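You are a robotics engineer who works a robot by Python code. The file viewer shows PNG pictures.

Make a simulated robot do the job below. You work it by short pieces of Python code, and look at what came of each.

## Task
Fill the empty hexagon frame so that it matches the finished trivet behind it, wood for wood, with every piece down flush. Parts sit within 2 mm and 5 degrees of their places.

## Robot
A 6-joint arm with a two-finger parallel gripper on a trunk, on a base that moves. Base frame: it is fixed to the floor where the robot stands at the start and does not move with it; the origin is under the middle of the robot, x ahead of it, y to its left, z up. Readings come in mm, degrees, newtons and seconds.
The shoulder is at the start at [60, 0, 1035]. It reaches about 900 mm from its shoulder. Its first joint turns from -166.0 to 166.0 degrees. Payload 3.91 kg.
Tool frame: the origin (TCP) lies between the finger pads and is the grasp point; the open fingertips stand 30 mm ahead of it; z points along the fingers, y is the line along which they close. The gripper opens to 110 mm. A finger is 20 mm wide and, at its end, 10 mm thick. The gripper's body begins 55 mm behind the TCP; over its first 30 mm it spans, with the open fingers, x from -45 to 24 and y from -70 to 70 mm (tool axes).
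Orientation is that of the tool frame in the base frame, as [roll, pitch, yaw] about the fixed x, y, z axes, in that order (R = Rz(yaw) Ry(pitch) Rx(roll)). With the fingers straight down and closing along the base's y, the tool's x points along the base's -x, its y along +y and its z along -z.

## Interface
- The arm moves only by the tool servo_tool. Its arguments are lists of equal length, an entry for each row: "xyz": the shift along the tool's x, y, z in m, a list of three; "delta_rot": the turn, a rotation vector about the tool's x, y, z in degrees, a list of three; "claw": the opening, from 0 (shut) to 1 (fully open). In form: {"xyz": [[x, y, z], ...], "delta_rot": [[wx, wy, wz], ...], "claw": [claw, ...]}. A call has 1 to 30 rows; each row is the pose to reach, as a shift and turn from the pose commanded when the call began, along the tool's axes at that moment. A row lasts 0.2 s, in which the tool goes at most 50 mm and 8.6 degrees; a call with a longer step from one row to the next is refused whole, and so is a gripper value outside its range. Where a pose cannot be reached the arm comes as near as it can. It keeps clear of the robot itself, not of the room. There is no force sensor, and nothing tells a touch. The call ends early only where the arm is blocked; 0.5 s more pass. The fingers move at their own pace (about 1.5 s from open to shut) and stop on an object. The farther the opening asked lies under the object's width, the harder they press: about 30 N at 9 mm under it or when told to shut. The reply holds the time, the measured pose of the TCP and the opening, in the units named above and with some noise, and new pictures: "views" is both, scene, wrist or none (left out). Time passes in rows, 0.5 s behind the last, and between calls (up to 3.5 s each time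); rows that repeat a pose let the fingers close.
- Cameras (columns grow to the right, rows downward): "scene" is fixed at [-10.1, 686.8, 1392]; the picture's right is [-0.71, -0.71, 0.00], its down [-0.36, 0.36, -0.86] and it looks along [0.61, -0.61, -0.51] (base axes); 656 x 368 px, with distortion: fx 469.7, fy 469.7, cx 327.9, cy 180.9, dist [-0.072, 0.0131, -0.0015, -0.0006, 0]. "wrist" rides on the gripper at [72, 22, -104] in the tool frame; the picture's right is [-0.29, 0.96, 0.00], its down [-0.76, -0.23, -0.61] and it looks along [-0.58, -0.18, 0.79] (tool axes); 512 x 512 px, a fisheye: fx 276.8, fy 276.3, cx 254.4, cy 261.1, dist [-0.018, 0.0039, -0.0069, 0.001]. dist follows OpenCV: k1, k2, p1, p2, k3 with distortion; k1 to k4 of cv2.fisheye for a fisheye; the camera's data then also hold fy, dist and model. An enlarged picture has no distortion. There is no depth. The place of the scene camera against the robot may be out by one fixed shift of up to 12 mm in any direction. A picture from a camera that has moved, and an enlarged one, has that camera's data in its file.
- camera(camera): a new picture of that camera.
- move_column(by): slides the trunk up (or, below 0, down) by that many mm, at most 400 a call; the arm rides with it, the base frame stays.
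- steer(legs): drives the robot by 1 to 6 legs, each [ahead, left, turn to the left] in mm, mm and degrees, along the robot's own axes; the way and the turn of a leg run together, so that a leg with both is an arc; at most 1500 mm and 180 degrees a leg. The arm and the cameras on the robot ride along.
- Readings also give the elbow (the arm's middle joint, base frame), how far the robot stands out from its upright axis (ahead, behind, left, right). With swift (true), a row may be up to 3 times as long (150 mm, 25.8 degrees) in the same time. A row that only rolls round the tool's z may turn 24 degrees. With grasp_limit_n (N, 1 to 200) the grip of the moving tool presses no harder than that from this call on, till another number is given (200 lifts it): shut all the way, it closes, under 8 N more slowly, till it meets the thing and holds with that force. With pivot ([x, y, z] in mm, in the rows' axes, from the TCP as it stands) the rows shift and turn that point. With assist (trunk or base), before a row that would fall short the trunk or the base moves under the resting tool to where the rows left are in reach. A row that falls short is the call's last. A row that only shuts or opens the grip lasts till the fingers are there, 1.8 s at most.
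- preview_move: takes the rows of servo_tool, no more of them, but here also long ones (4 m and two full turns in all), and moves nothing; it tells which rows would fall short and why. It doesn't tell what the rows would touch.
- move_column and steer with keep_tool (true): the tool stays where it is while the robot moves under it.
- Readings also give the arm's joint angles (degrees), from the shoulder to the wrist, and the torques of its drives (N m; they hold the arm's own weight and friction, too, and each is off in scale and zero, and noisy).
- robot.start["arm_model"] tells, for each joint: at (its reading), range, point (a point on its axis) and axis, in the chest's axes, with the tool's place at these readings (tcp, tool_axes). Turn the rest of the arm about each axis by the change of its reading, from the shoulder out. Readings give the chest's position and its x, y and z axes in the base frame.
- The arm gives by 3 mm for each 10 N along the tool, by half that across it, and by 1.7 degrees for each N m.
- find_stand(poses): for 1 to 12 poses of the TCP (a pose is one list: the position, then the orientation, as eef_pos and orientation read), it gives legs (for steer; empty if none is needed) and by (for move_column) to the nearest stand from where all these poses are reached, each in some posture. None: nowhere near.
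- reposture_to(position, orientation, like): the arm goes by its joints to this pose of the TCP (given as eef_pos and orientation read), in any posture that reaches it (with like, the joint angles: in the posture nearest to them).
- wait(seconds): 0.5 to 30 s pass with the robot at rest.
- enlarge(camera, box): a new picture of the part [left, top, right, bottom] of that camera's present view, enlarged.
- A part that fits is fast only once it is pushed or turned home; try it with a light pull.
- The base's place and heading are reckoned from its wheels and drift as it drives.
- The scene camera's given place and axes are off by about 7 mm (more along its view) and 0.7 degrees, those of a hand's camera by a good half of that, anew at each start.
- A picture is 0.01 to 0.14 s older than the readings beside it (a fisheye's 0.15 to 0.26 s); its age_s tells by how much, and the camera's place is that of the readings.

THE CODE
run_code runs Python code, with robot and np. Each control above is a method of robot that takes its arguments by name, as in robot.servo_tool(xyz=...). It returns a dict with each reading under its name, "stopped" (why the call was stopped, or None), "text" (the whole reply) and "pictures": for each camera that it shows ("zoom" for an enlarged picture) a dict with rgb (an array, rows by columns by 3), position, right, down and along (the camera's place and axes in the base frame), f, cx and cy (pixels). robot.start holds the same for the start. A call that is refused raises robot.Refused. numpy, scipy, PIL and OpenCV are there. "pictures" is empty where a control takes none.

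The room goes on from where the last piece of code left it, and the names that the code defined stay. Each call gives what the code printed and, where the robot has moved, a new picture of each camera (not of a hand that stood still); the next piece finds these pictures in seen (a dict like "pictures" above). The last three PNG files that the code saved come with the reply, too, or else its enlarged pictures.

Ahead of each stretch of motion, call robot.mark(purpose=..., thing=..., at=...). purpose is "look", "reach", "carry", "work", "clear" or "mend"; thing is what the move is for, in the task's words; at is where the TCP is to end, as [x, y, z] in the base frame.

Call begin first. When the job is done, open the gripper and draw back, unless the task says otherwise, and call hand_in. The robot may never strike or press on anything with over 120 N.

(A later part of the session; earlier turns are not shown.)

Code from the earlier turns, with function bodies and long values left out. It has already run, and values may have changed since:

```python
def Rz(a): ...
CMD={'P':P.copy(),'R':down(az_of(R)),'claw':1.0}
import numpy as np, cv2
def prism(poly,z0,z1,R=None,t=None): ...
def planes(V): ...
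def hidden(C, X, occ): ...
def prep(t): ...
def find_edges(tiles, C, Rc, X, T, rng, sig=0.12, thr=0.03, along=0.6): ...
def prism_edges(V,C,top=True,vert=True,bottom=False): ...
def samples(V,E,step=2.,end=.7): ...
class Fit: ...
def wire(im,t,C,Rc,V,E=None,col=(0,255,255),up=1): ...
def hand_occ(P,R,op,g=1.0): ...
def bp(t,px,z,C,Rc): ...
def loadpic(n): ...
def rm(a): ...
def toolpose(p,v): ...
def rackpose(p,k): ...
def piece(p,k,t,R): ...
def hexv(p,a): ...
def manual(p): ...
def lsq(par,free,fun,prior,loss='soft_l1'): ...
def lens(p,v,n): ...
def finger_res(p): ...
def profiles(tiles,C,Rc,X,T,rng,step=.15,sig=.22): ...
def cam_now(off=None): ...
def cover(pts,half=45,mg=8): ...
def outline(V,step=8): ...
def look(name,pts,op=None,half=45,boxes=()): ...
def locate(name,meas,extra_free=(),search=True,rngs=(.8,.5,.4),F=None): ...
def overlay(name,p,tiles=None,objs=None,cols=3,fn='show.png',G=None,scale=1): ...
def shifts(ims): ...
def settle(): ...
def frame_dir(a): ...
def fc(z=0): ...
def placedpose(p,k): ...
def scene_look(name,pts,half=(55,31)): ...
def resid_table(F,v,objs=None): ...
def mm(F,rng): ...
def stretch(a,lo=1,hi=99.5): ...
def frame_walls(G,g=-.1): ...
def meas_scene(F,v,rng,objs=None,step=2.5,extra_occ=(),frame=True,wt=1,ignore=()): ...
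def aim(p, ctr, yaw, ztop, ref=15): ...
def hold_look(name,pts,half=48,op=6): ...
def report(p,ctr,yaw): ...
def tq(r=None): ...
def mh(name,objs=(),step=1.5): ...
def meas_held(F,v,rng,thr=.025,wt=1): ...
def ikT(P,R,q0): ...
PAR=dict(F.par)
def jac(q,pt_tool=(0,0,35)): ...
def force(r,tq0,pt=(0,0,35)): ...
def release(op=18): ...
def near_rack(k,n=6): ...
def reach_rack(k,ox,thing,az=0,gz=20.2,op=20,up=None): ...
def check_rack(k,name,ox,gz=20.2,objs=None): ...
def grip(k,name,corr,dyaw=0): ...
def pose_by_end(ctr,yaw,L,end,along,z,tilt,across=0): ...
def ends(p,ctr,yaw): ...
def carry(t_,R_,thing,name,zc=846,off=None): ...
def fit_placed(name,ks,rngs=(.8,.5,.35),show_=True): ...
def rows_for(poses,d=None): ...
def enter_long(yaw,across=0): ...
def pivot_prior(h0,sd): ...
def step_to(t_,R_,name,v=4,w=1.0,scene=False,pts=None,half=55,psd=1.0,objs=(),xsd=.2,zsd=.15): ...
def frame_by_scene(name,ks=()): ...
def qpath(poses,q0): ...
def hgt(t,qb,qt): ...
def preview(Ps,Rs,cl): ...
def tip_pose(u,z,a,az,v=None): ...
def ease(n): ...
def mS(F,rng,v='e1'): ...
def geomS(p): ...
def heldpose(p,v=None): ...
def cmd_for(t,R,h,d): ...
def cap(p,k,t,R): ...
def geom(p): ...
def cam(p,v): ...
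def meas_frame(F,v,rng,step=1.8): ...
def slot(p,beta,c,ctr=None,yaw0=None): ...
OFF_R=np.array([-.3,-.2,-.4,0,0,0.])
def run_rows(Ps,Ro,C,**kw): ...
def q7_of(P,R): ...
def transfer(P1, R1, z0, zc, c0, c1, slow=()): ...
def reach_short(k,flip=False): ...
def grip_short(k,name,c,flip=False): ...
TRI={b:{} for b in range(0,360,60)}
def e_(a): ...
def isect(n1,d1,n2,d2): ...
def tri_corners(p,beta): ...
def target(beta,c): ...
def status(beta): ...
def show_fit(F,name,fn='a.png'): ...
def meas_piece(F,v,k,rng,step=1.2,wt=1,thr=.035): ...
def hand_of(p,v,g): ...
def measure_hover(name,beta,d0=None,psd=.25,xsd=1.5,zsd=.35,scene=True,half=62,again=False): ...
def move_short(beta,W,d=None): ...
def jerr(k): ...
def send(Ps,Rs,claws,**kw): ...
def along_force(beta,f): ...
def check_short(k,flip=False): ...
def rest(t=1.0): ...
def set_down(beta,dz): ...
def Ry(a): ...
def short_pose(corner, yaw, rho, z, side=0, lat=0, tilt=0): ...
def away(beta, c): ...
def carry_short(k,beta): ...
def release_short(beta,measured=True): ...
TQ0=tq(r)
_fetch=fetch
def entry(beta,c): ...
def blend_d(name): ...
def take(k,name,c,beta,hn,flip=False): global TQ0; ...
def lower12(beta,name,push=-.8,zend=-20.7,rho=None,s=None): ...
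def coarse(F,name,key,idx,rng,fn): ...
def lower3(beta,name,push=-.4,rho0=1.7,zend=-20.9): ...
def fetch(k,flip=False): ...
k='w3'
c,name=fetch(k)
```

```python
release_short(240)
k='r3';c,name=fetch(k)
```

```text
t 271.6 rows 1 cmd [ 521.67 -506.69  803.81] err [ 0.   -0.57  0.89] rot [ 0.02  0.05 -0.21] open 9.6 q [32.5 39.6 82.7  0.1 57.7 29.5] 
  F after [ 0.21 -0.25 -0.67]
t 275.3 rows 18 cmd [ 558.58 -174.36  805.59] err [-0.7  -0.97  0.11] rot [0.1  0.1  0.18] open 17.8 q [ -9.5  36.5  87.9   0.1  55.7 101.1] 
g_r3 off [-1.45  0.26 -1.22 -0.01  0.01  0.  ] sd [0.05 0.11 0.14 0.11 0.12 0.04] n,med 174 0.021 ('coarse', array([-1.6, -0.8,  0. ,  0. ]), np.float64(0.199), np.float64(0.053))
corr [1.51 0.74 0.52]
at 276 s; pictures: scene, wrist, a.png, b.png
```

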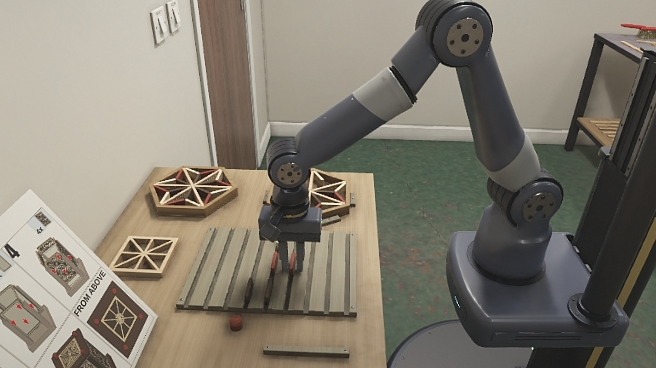

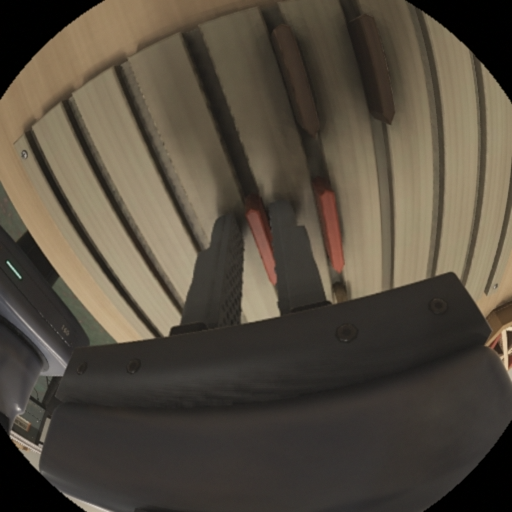

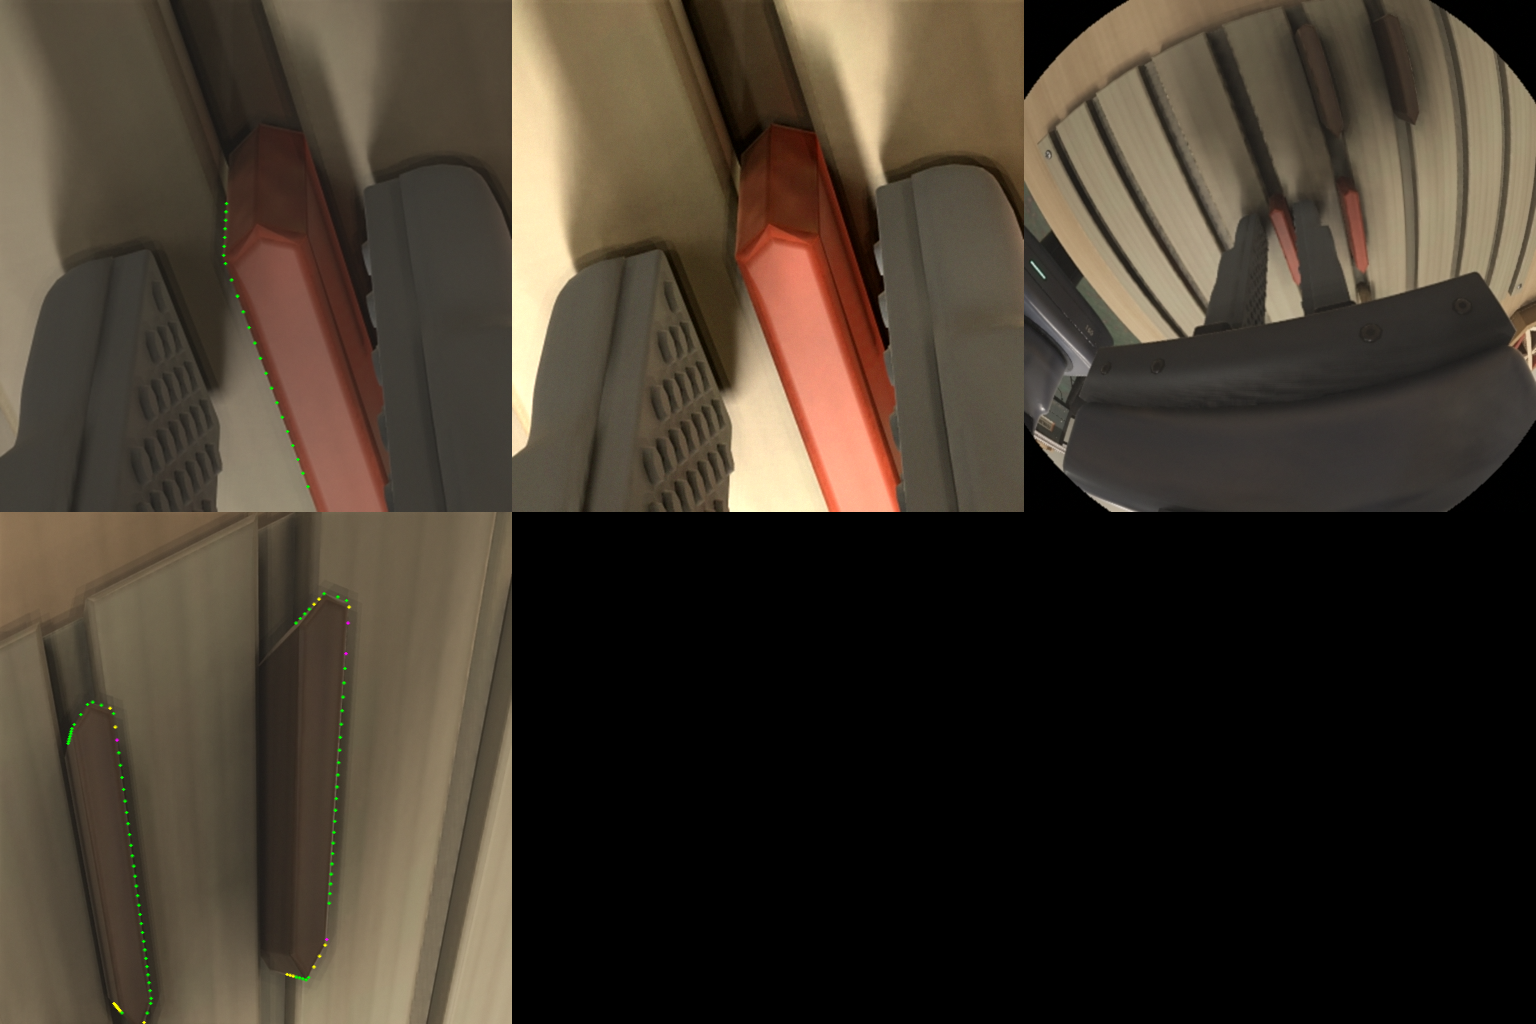

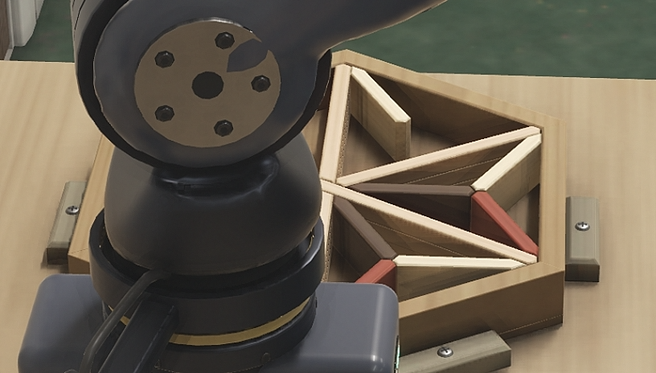

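```python
F=take(k,name,c+[0,-.6,0],240,'s13')
```

```text
t 276.5 rows 2 cmd [ 560.09 -174.21  805.59] err [-0.22 -2.64  0.41] rot [0.   0.2  0.18] open 5.9 q [ -9.4  36.7  87.5   0.1  56.  101. ] 
t 280.2 rows 18 cmd [ 500.68 -491.87  828.05] err [ 1.33 -0.91 -0.35] rot [-0.17 -0.11  0.16] open 5.9 q [ 32.1  34.1  87.1  -0.2  58.5 147.5] 
s13 d [ 0.21  0.39 -1.2  -0.17 -0.08 -0.02] h [-11.8    0.05  20.18   0.15   0.12  -0.27] dh [ 0.39 -0.13  0.49  0.03  0.12 -0.05] sd [0.07 0.13 0.22] 1188 0.039 tiles 10 coarse 0.156 0.049
  sharp [2.23 0.74 2.14] blunt [1.31 2.7  2.4 ] Rr 53.29 roll,pitch [-0.15 -0.29]
  nb w3 sharp [0.56 0.24] blunt [-0.4  -0.38]
at 281 s; pictures: scene, wrist, a.png
```

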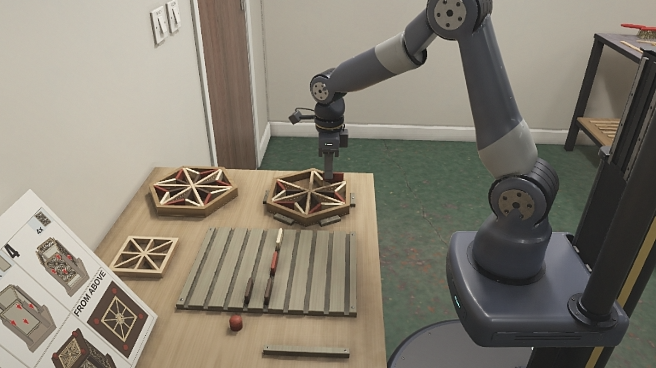

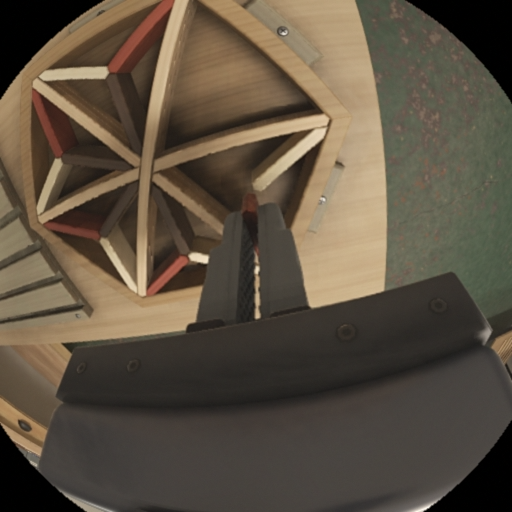

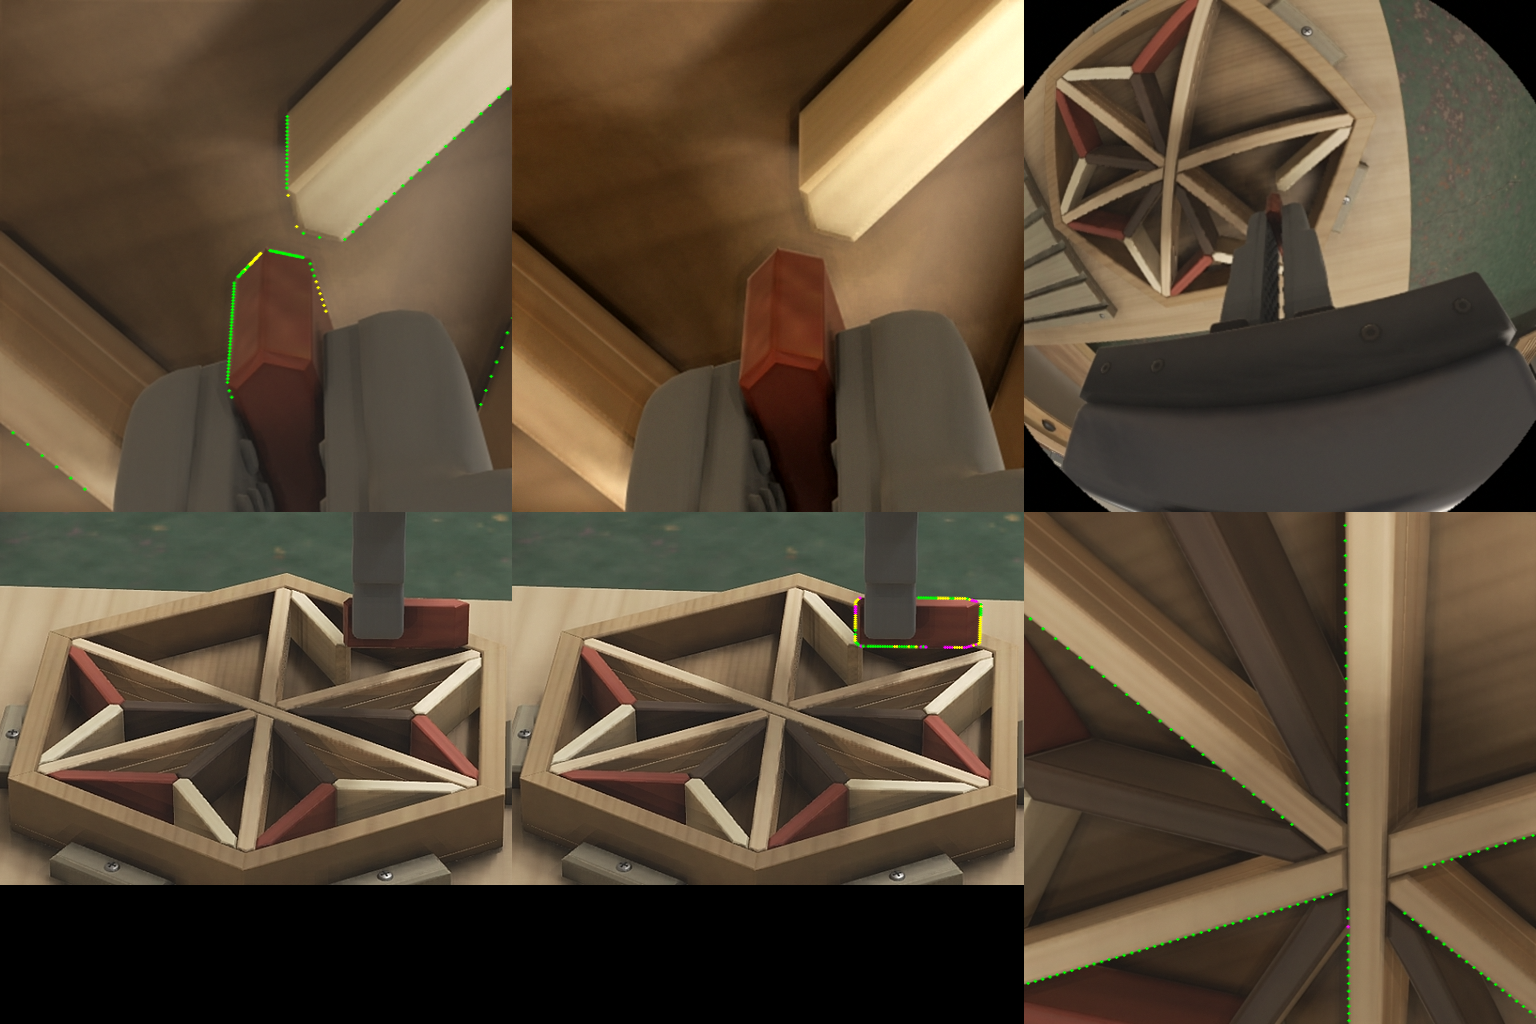

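```python
F=lower12(240,'s13',rho=1.6,s=2.3)
```

```text
t 283.0 rows 11 cmd [ 497.89 -494.12  805.02] err [-1.02 -1.97  1.48] rot [ 0.18 -0.2  -0.1 ] open 5.9 q [ 32.7  36.2  88.3   0.3  55.7 148.9] 
  F [1.28 0.26 2.71]
along,lat,z force [1.91 0.3  2.05]
s13e d [ 0.18  0.66 -0.06  0.23 -0.29 -0.15] h [-11.74   0.05  20.2    0.14   0.16  -0.27] dh [ 0.07 -0.    0.02 -0.    0.04 -0.  ] sd [0.12 0.12 0.37] 1017 0.034 tiles 11 coarse 0.148 0.048
  sharp [  0.35   0.1  -19.74] blunt [ -1.04   0.16 -19.51] Rr 53.79 roll,pitch [ 0.4  -0.25]
  nb w3 sharp [0.45 0.23] blunt [-0.88 -0.64]
at 284 s; pictures: scene, wrist, a.png
```

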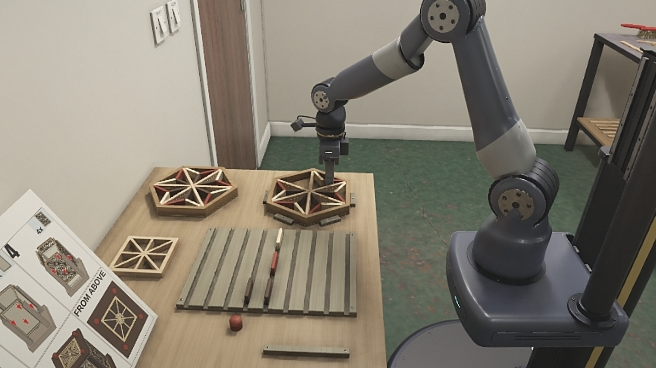

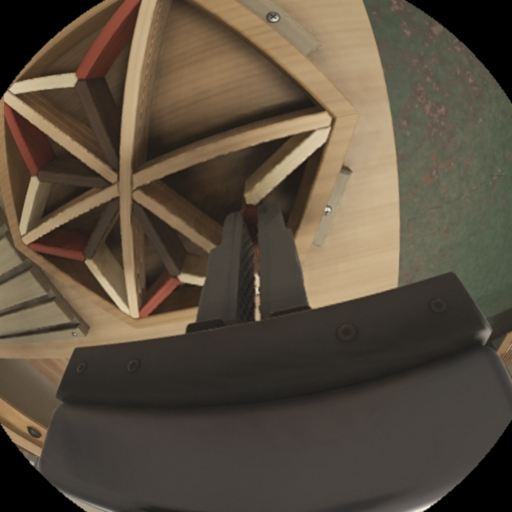

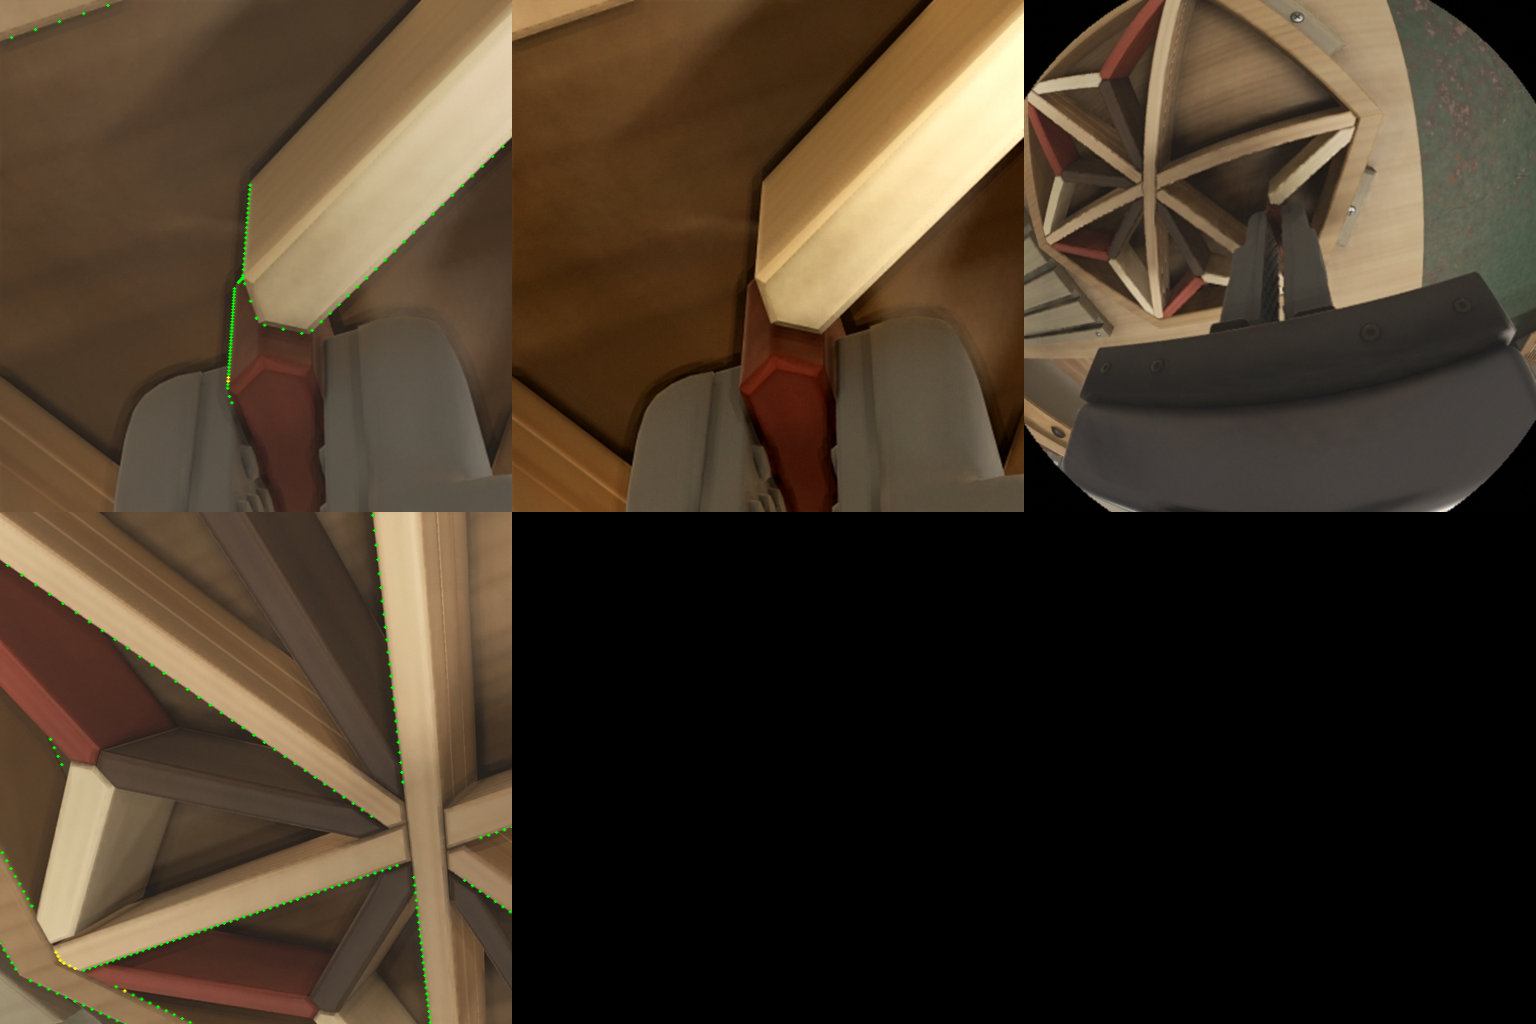

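```python
P=CMD['P']+[0.3,0,-1.3];r=send([P,P],[CMD['R']]*2,[0,0],views='none');print(force(r,TQ0))
release_short(240)
k='d4';c,name=fetch(k)
```

```text
t 284.1 rows 2 cmd [ 498.19 -494.12  803.72] err [ 1.29 -1.76  1.18] rot [ 0.48 -0.1  -0.2 ] open 5.9 q [ 32.8  36.4  88.2   0.5  55.6 148.8] 
[1.68 2.38 5.13]
t 285.2 rows 1 cmd [ 498.19 -494.12  803.72] err [ 0.02 -1.83 -0.32] rot [ 0.08  0.   -0.1 ] open 9.6 q [ 32.7  36.5  88.3   0.1  55.4 148.9] 
  F after [-0.68  1.45  0.78]
t 289.8 rows 21 cmd [594.79 -97.03 805.59] err [ 0.51 -0.71  0.41] rot [-0.   -0.1  -0.32] open 18.2 q [-17.5  43.3  75.6  -0.1  61.  109.4] 
g_d4 off [-0.86  0.98 -0.55  0.   -0.   -0.17] sd [0.07 0.16 0.15 0.14 0.14 0.1 ] n,med 75 0.008 ('coarse', array([-0.8 ,  0.4 ,  0.  , -0.33]), np.float64(0.243), np.float64(0.078))
corr [ 0.94 -0.37 -0.15]
at 290 s; pictures: scene, wrist, a.png, b.png
```

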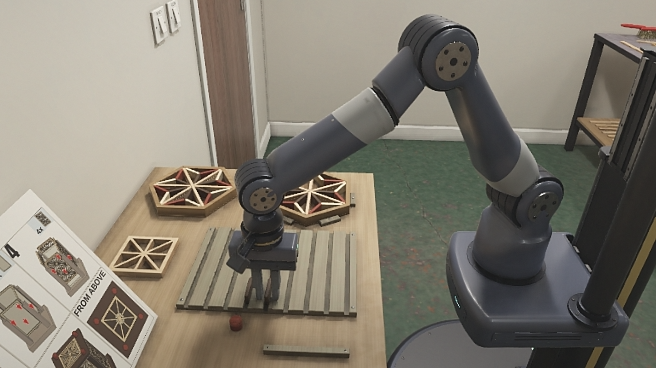

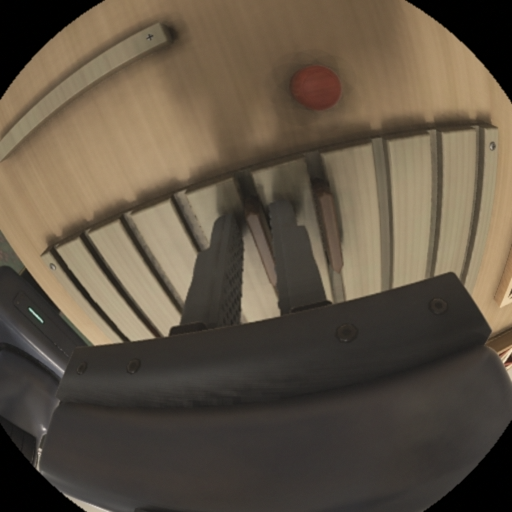

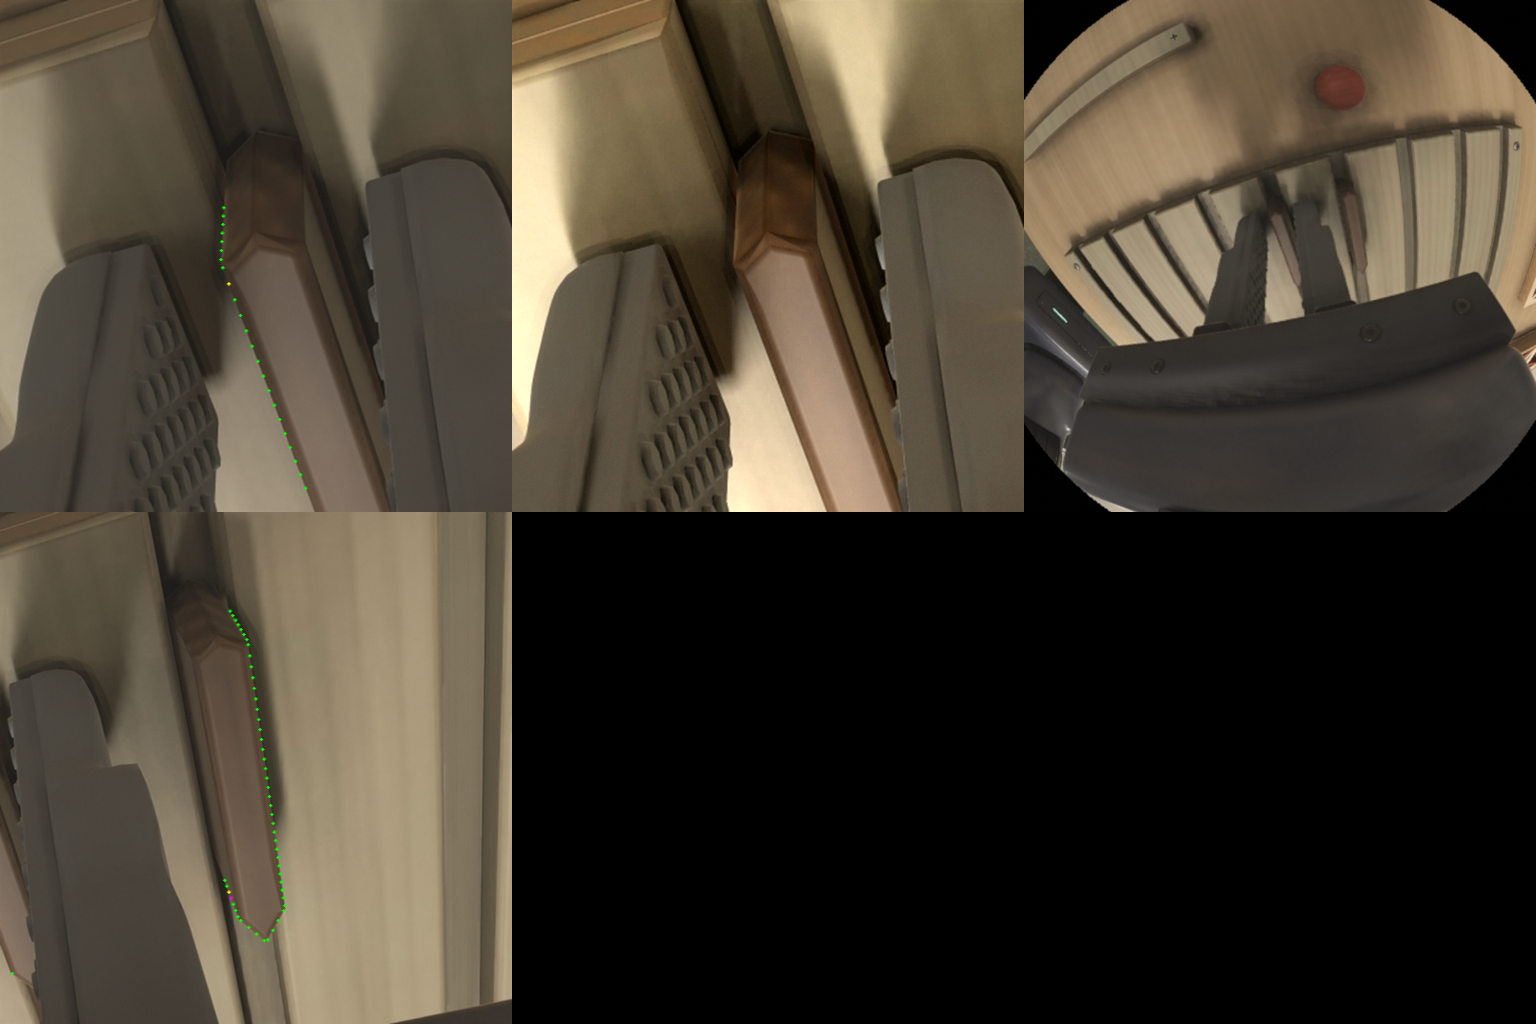

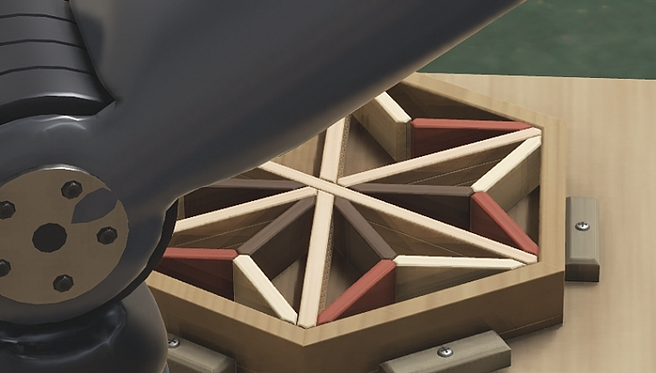

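```python
F=take(k,name,c+[0,-.5,0],240,'s14')
```

```text
t 290.9 rows 2 cmd [595.74 -97.9  805.59] err [ 0.84 -1.12  0.81] rot [-0.   -0.1  -0.32] open 6.0 q [-17.3  43.4  75.4  -0.2  61.1 109.2] 
t 296.1 rows 25 cmd [ 522.17 -478.82  831.92] err [-0.76 -1.83 -0.02] rot [ 0.09  0.05 -0.3 ] open 6.0 q [ 27.4  35.6  84.   -5.4  60.9 -82.5] 
s14 d [-0.4   0.19 -1.22  0.02  0.1  -0.38] h [-12.13   0.11  20.54   0.17   0.09  -0.22] dh [ 0.17 -0.07  0.19  0.05  0.09  0.  ] sd [0.09 0.18 0.23] 897 0.03 tiles 8 coarse 0.198 0.06
  sharp [ 1.84 -0.21  2.58] blunt [ 0.64 -0.59  7.21] Rr 53.41 roll,pitch [ 0.04 -5.07]
  nb w3 sharp [0.33 0.02] blunt [-0.83 -0.66]
  nb r3 sharp [ 0.16 -0.46] blunt [-1.12 -0.25]
at 297 s; pictures: scene, wrist, a.png
```

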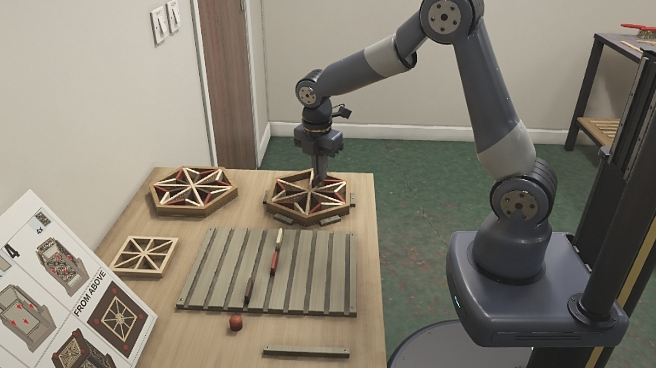

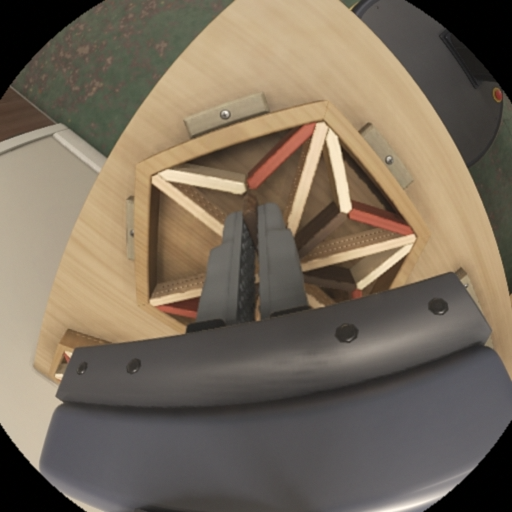

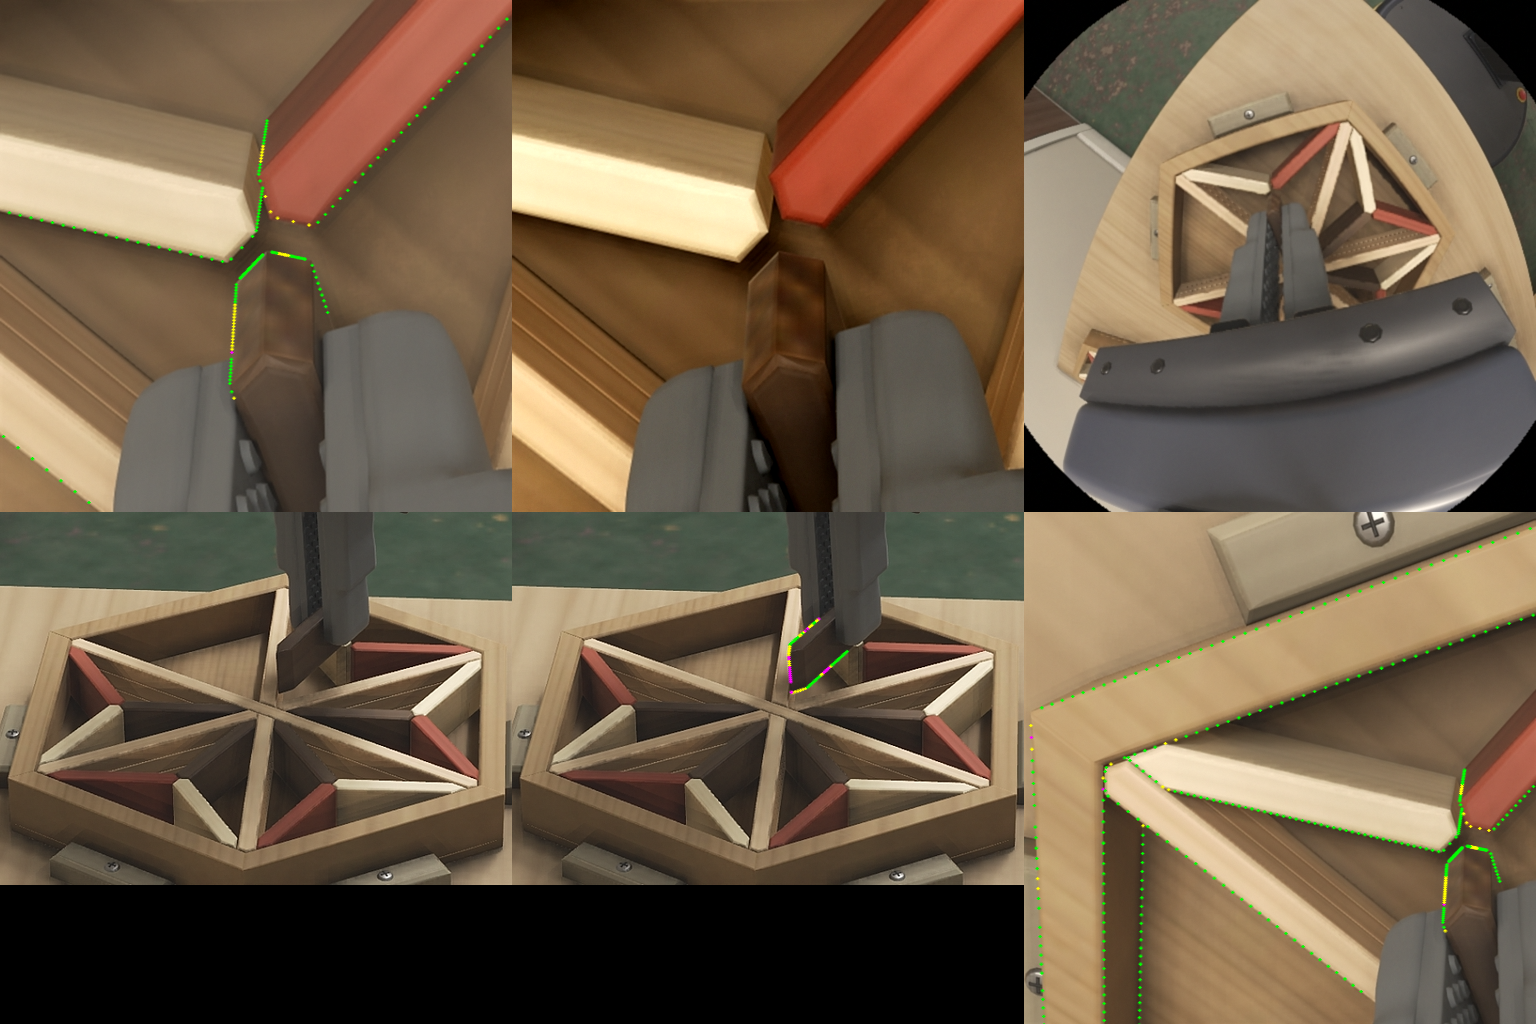

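```python
F=lower3(240,'s14',rho0=1.7,push=-.6)
```

```text
t 298.7 rows 9 cmd [ 521.97 -480.13  820.47] err [ 1.11 -2.84  0.93] rot [-0.19 -0.09 -0.12] open 6.0 q [ 29.5  36.4  84.8  -0.4  58.8 -87.7] 
  F [-0.22  0.14  1.27]
entered: along,lat,z force [0.21 0.   0.36]
t 300.5 rows 6 cmd [ 521.73 -480.55  805.2 ] err [-0.71 -0.83 -0.2 ] rot [ 0.1   0.2  -0.13] open 6.0 q [ 29.8  38.   85.4   0.2  56.9 -88.3] 
  F [0.56 0.46 3.17]
along,lat,z force [-0.14  0.56  1.7 ]
s14e d [-1.59 -1.14 -1.03  0.04  0.25 -0.25] h [-12.14   0.11  20.54   0.17   0.1   -0.22] dh [-0.01 -0.   -0.   -0.    0.01 -0.  ] sd [0.15 0.13 0.4 ] 604 0.027 tiles 8 coarse 0.179 0.052
  sharp [  1.78  -0.71 -20.77] blunt [  0.66  -0.67 -20.7 ] Rr 53.54 roll,pitch [-0.14 -0.07]
  nb w3 sharp [ 0.44 -0.06] blunt [-0.98  0.16]
  nb r3 sharp [-0.2  -0.18] blunt [-1.66 -0.86]
at 301 s; pictures: scene, wrist, a.png
```

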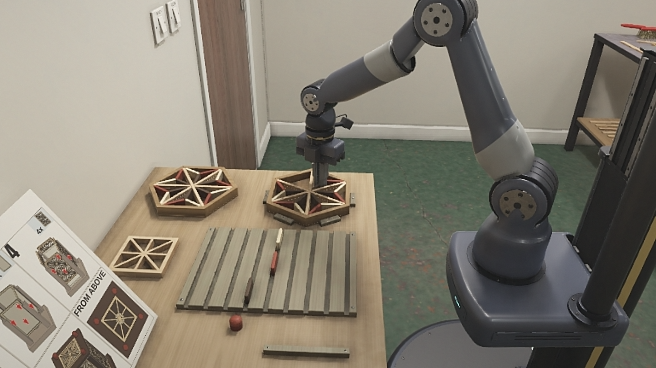

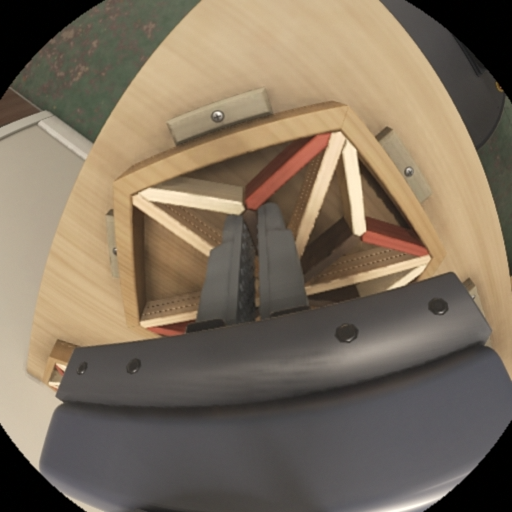

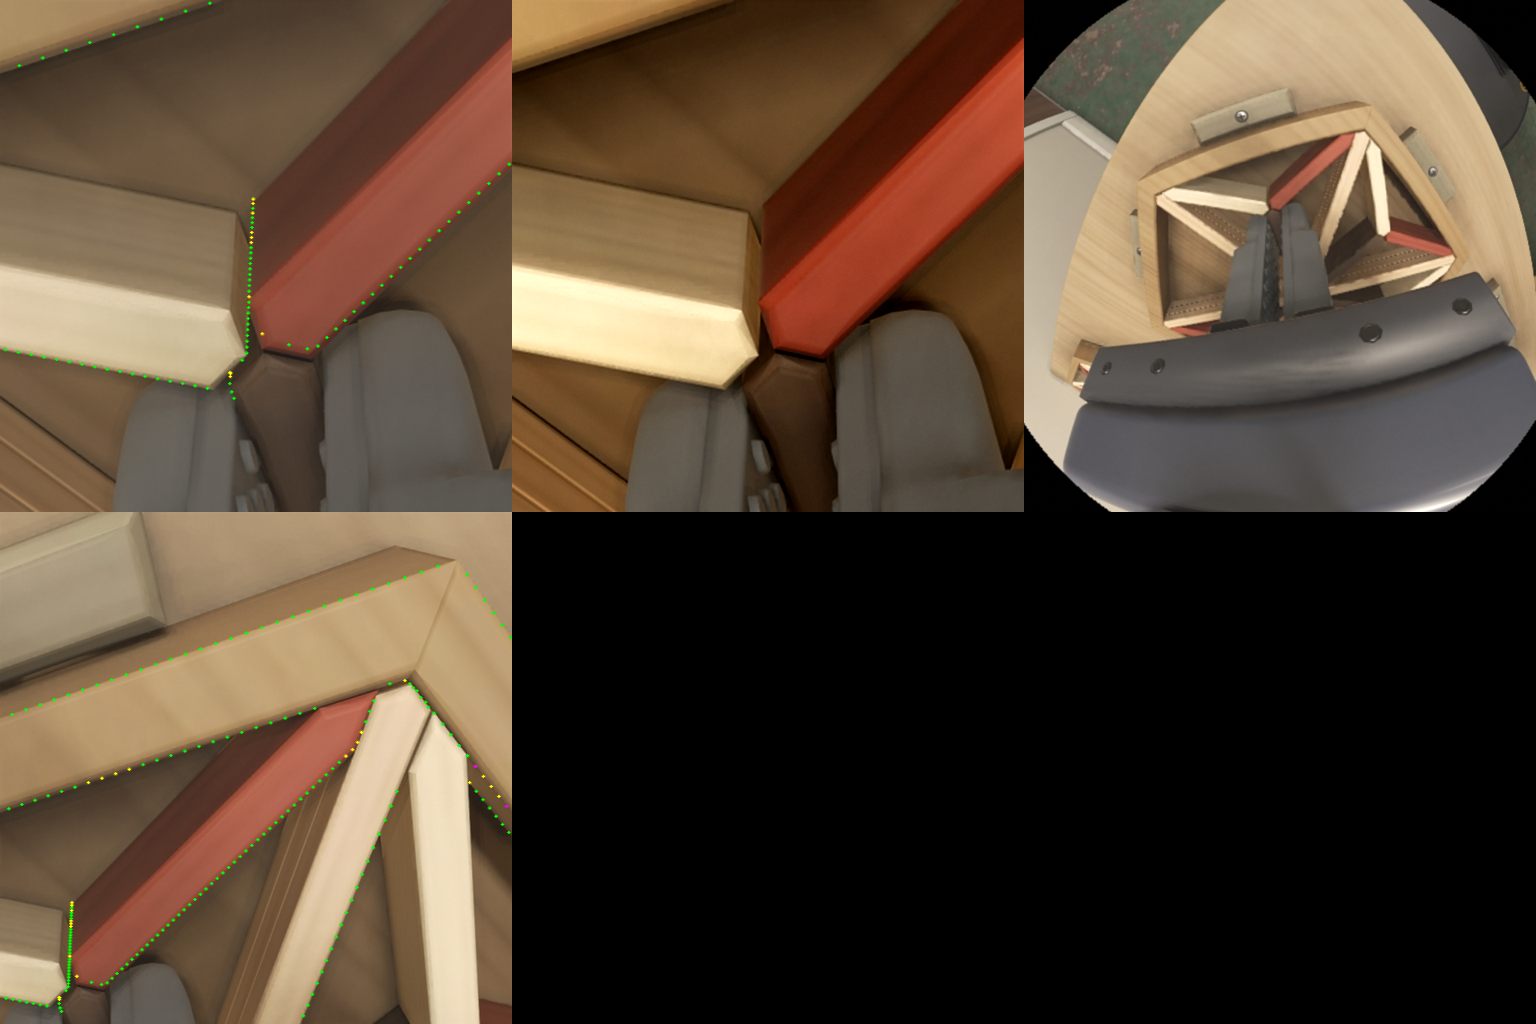

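```python
def ideal(beta,c):
    p=dict(PAR)
    for o,a in(('L0',30),('L2',90),('L1',150)): p['p_'+o]=np.array([*PAR['fr'][:2],a+PAR['fr'][2],-.75,0,0])
    cs,cen=tri_corners(p,beta);d=cen-cs[c];return (cs[c]+cen)/2,np.degrees(np.arctan2(d[1],d[0])),np.linalg.norm(d)
def errs():
    for b in TRI:
        for c,o in TRI[b].items():
            m,y,R_=ideal(b,c);q=PAR['p_'+o];print(b,o,np.round((Rz(-y)@np.r_[q[:2]-m[:2],0])[:2],2),'yaw %.2f'%((q[2]-y+180)%360-180))
errs();print([np.round(PAR['p_'+o][:3]-[*PAR['fr'][:2],0],2) for o in ('L0','L1','L2')],ideal(0,'d')[2])
m,y,_=ideal(240,'d');t,R=heldpose(PAR);print('held',Rz(-y)@(t-m))
r=rest(.5);F=measure_hover('s14f',240,PAR['d_s14e'],xsd=.15,zsd=.1,psd=.4,scene=True);status(240);t,R=heldpose(PAR);print('held',Rz(-y)@(t-m));show_fit(F,'s14f')
```

```text
0 r0 [-0.34  0.05] yaw 0.22
0 d0 [-0.55  0.1 ] yaw -0.15
0 w0 [-0.08 -0.61] yaw -0.22
60 w5 [-0.27 -0.39] yaw -0.60
60 d1 [-0.5   0.16] yaw 0.68
60 r1 [-0.54  0.17] yaw 0.16
120 d2 [-0.29  0.17] yaw -0.31
120 w1 [-0.46 -0.28] yaw -0.15
120 r2 [0.13 0.61] yaw -0.04
180 r5 [-0.51  0.1 ] yaw -1.02
180 w2 [-0.36 -0.28] yaw 0.37
180 d3 [ 0.31 -0.37] yaw 0.14
240 w3 [-0.45 -0.15] yaw 0.42
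240 r3 [-1.23 -0.25] yaw -0.95
[array([-0.03,  0.25, 29.57]), array([  0.13,   0.25, 149.74]), array([ 0.22,  0.14, 89.96])] 53.2059222401883
held [  0.86  -0.68 783.63]
s14f d [-1.58 -1.15 -1.01  0.01  0.3  -0.25] h [-12.17   0.11  20.57   0.17   0.18  -0.22] dh [-0.03  0.    0.03 -0.    0.08 -0.  ] sd [0.15 0.11 0.35] 628 0.026 tiles 8 coarse 0.196 0.053
  sharp [  1.85  -0.73 -20.84] blunt [  0.71  -0.73 -20.65] Rr 53.55 roll,pitch [-0.17 -0.21]
  nb w3 sharp [ 0.47 -0.05] blunt [-0.98  0.19]
  nb r3 sharp [-0.26 -0.19] blunt [-1.72 -0.85]
held [  0.86  -0.68 783.62]
at 302 s; pictures: scene, wrist, a.png
```

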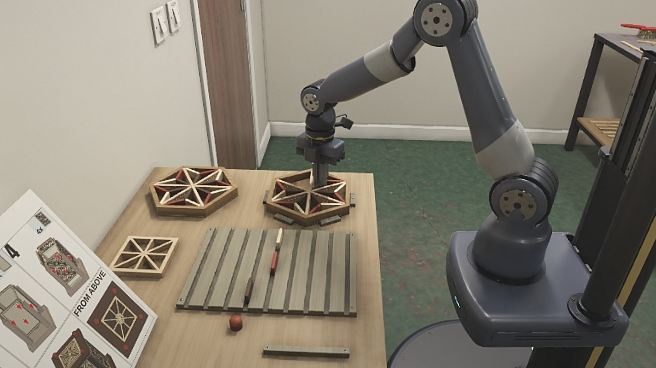

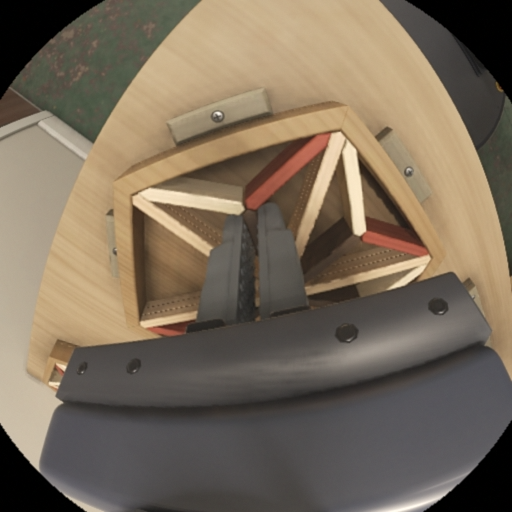

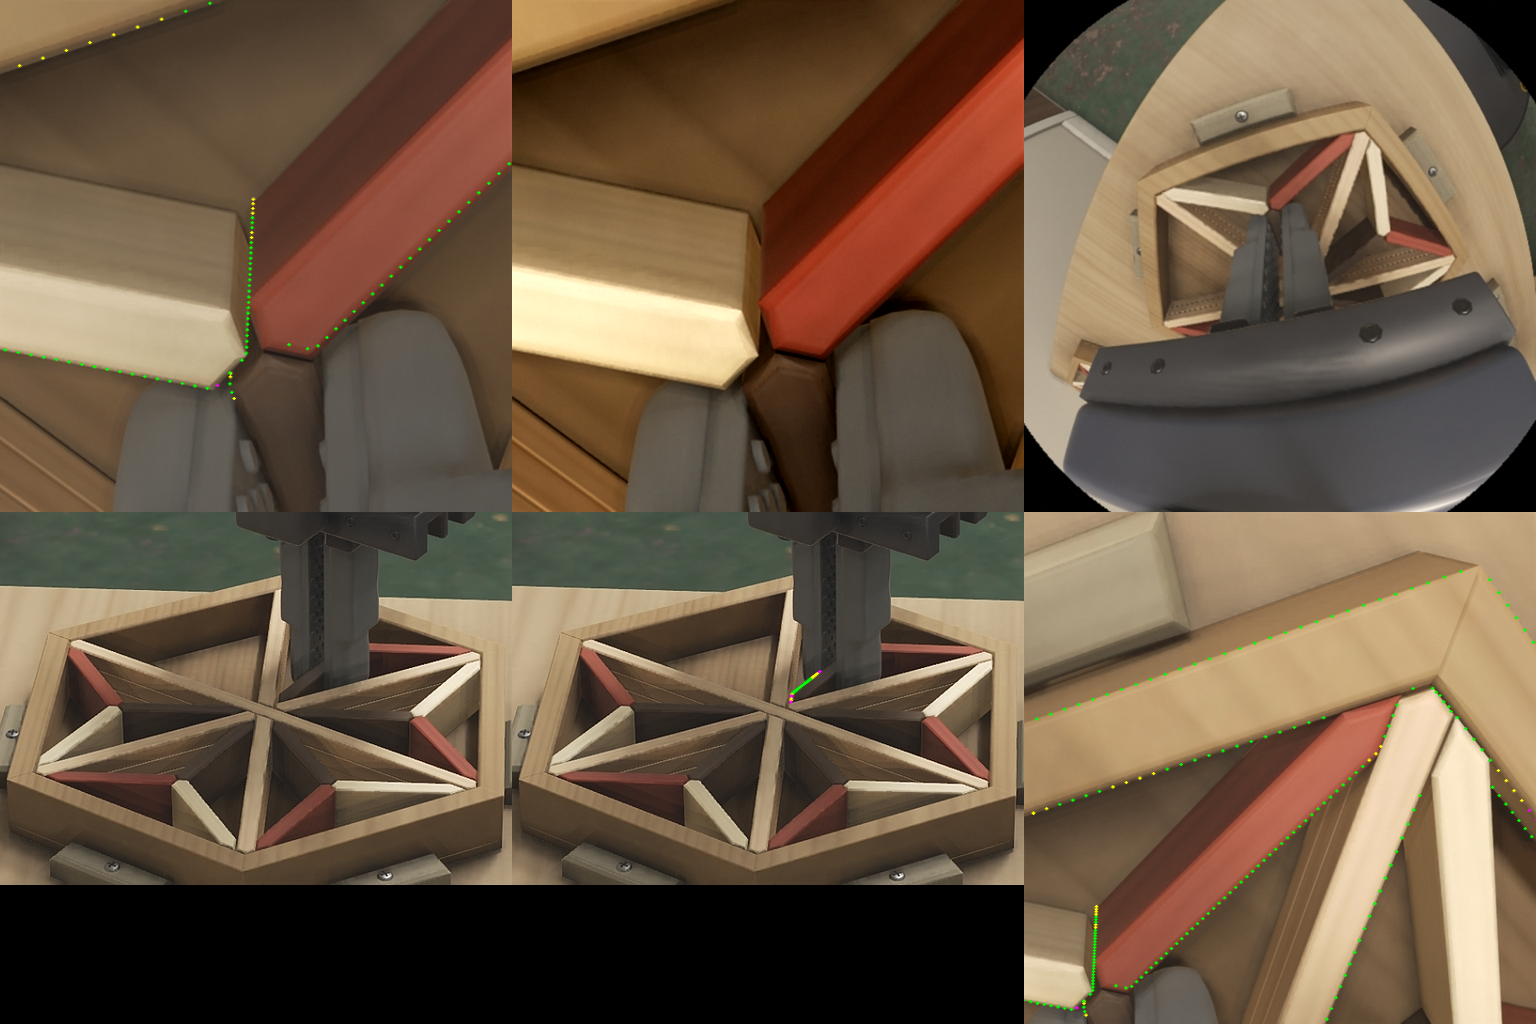

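```python
release_short(240)
k='d5';c,name=fetch(k,True)
```

```text
t 302.4 rows 1 cmd [ 521.73 -480.55  805.2 ] err [-0.2  -1.02 -0.7 ] rot [ 0.15  0.29 -0.13] open 9.8 q [ 29.8  38.1  85.2   0.1  57.  -88.3] 
  F after [-0.29 -0.09  1.73]
t 306.7 rows 20 cmd [631.15 -97.43 805.69] err [ 2.54 -1.77 -1.39] rot [-0.1   0.4  -0.12] open 17.7 q [-16.   48.3  66.6   0.   65.3 -72.2] 
g_d5 off [-0.04  0.28 -1.35  0.01 -0.01 -0.09] sd [0.1  0.11 0.32 0.14 0.15 0.09] n,med 70 0.022 ('coarse', array([-0.4 , -0.4 ,  0.8 ,  0.33]), np.float64(0.218), np.float64(0.052))
corr [0.14 0.62 0.55]
at 307 s; pictures: scene, wrist, a.png, b.png
```

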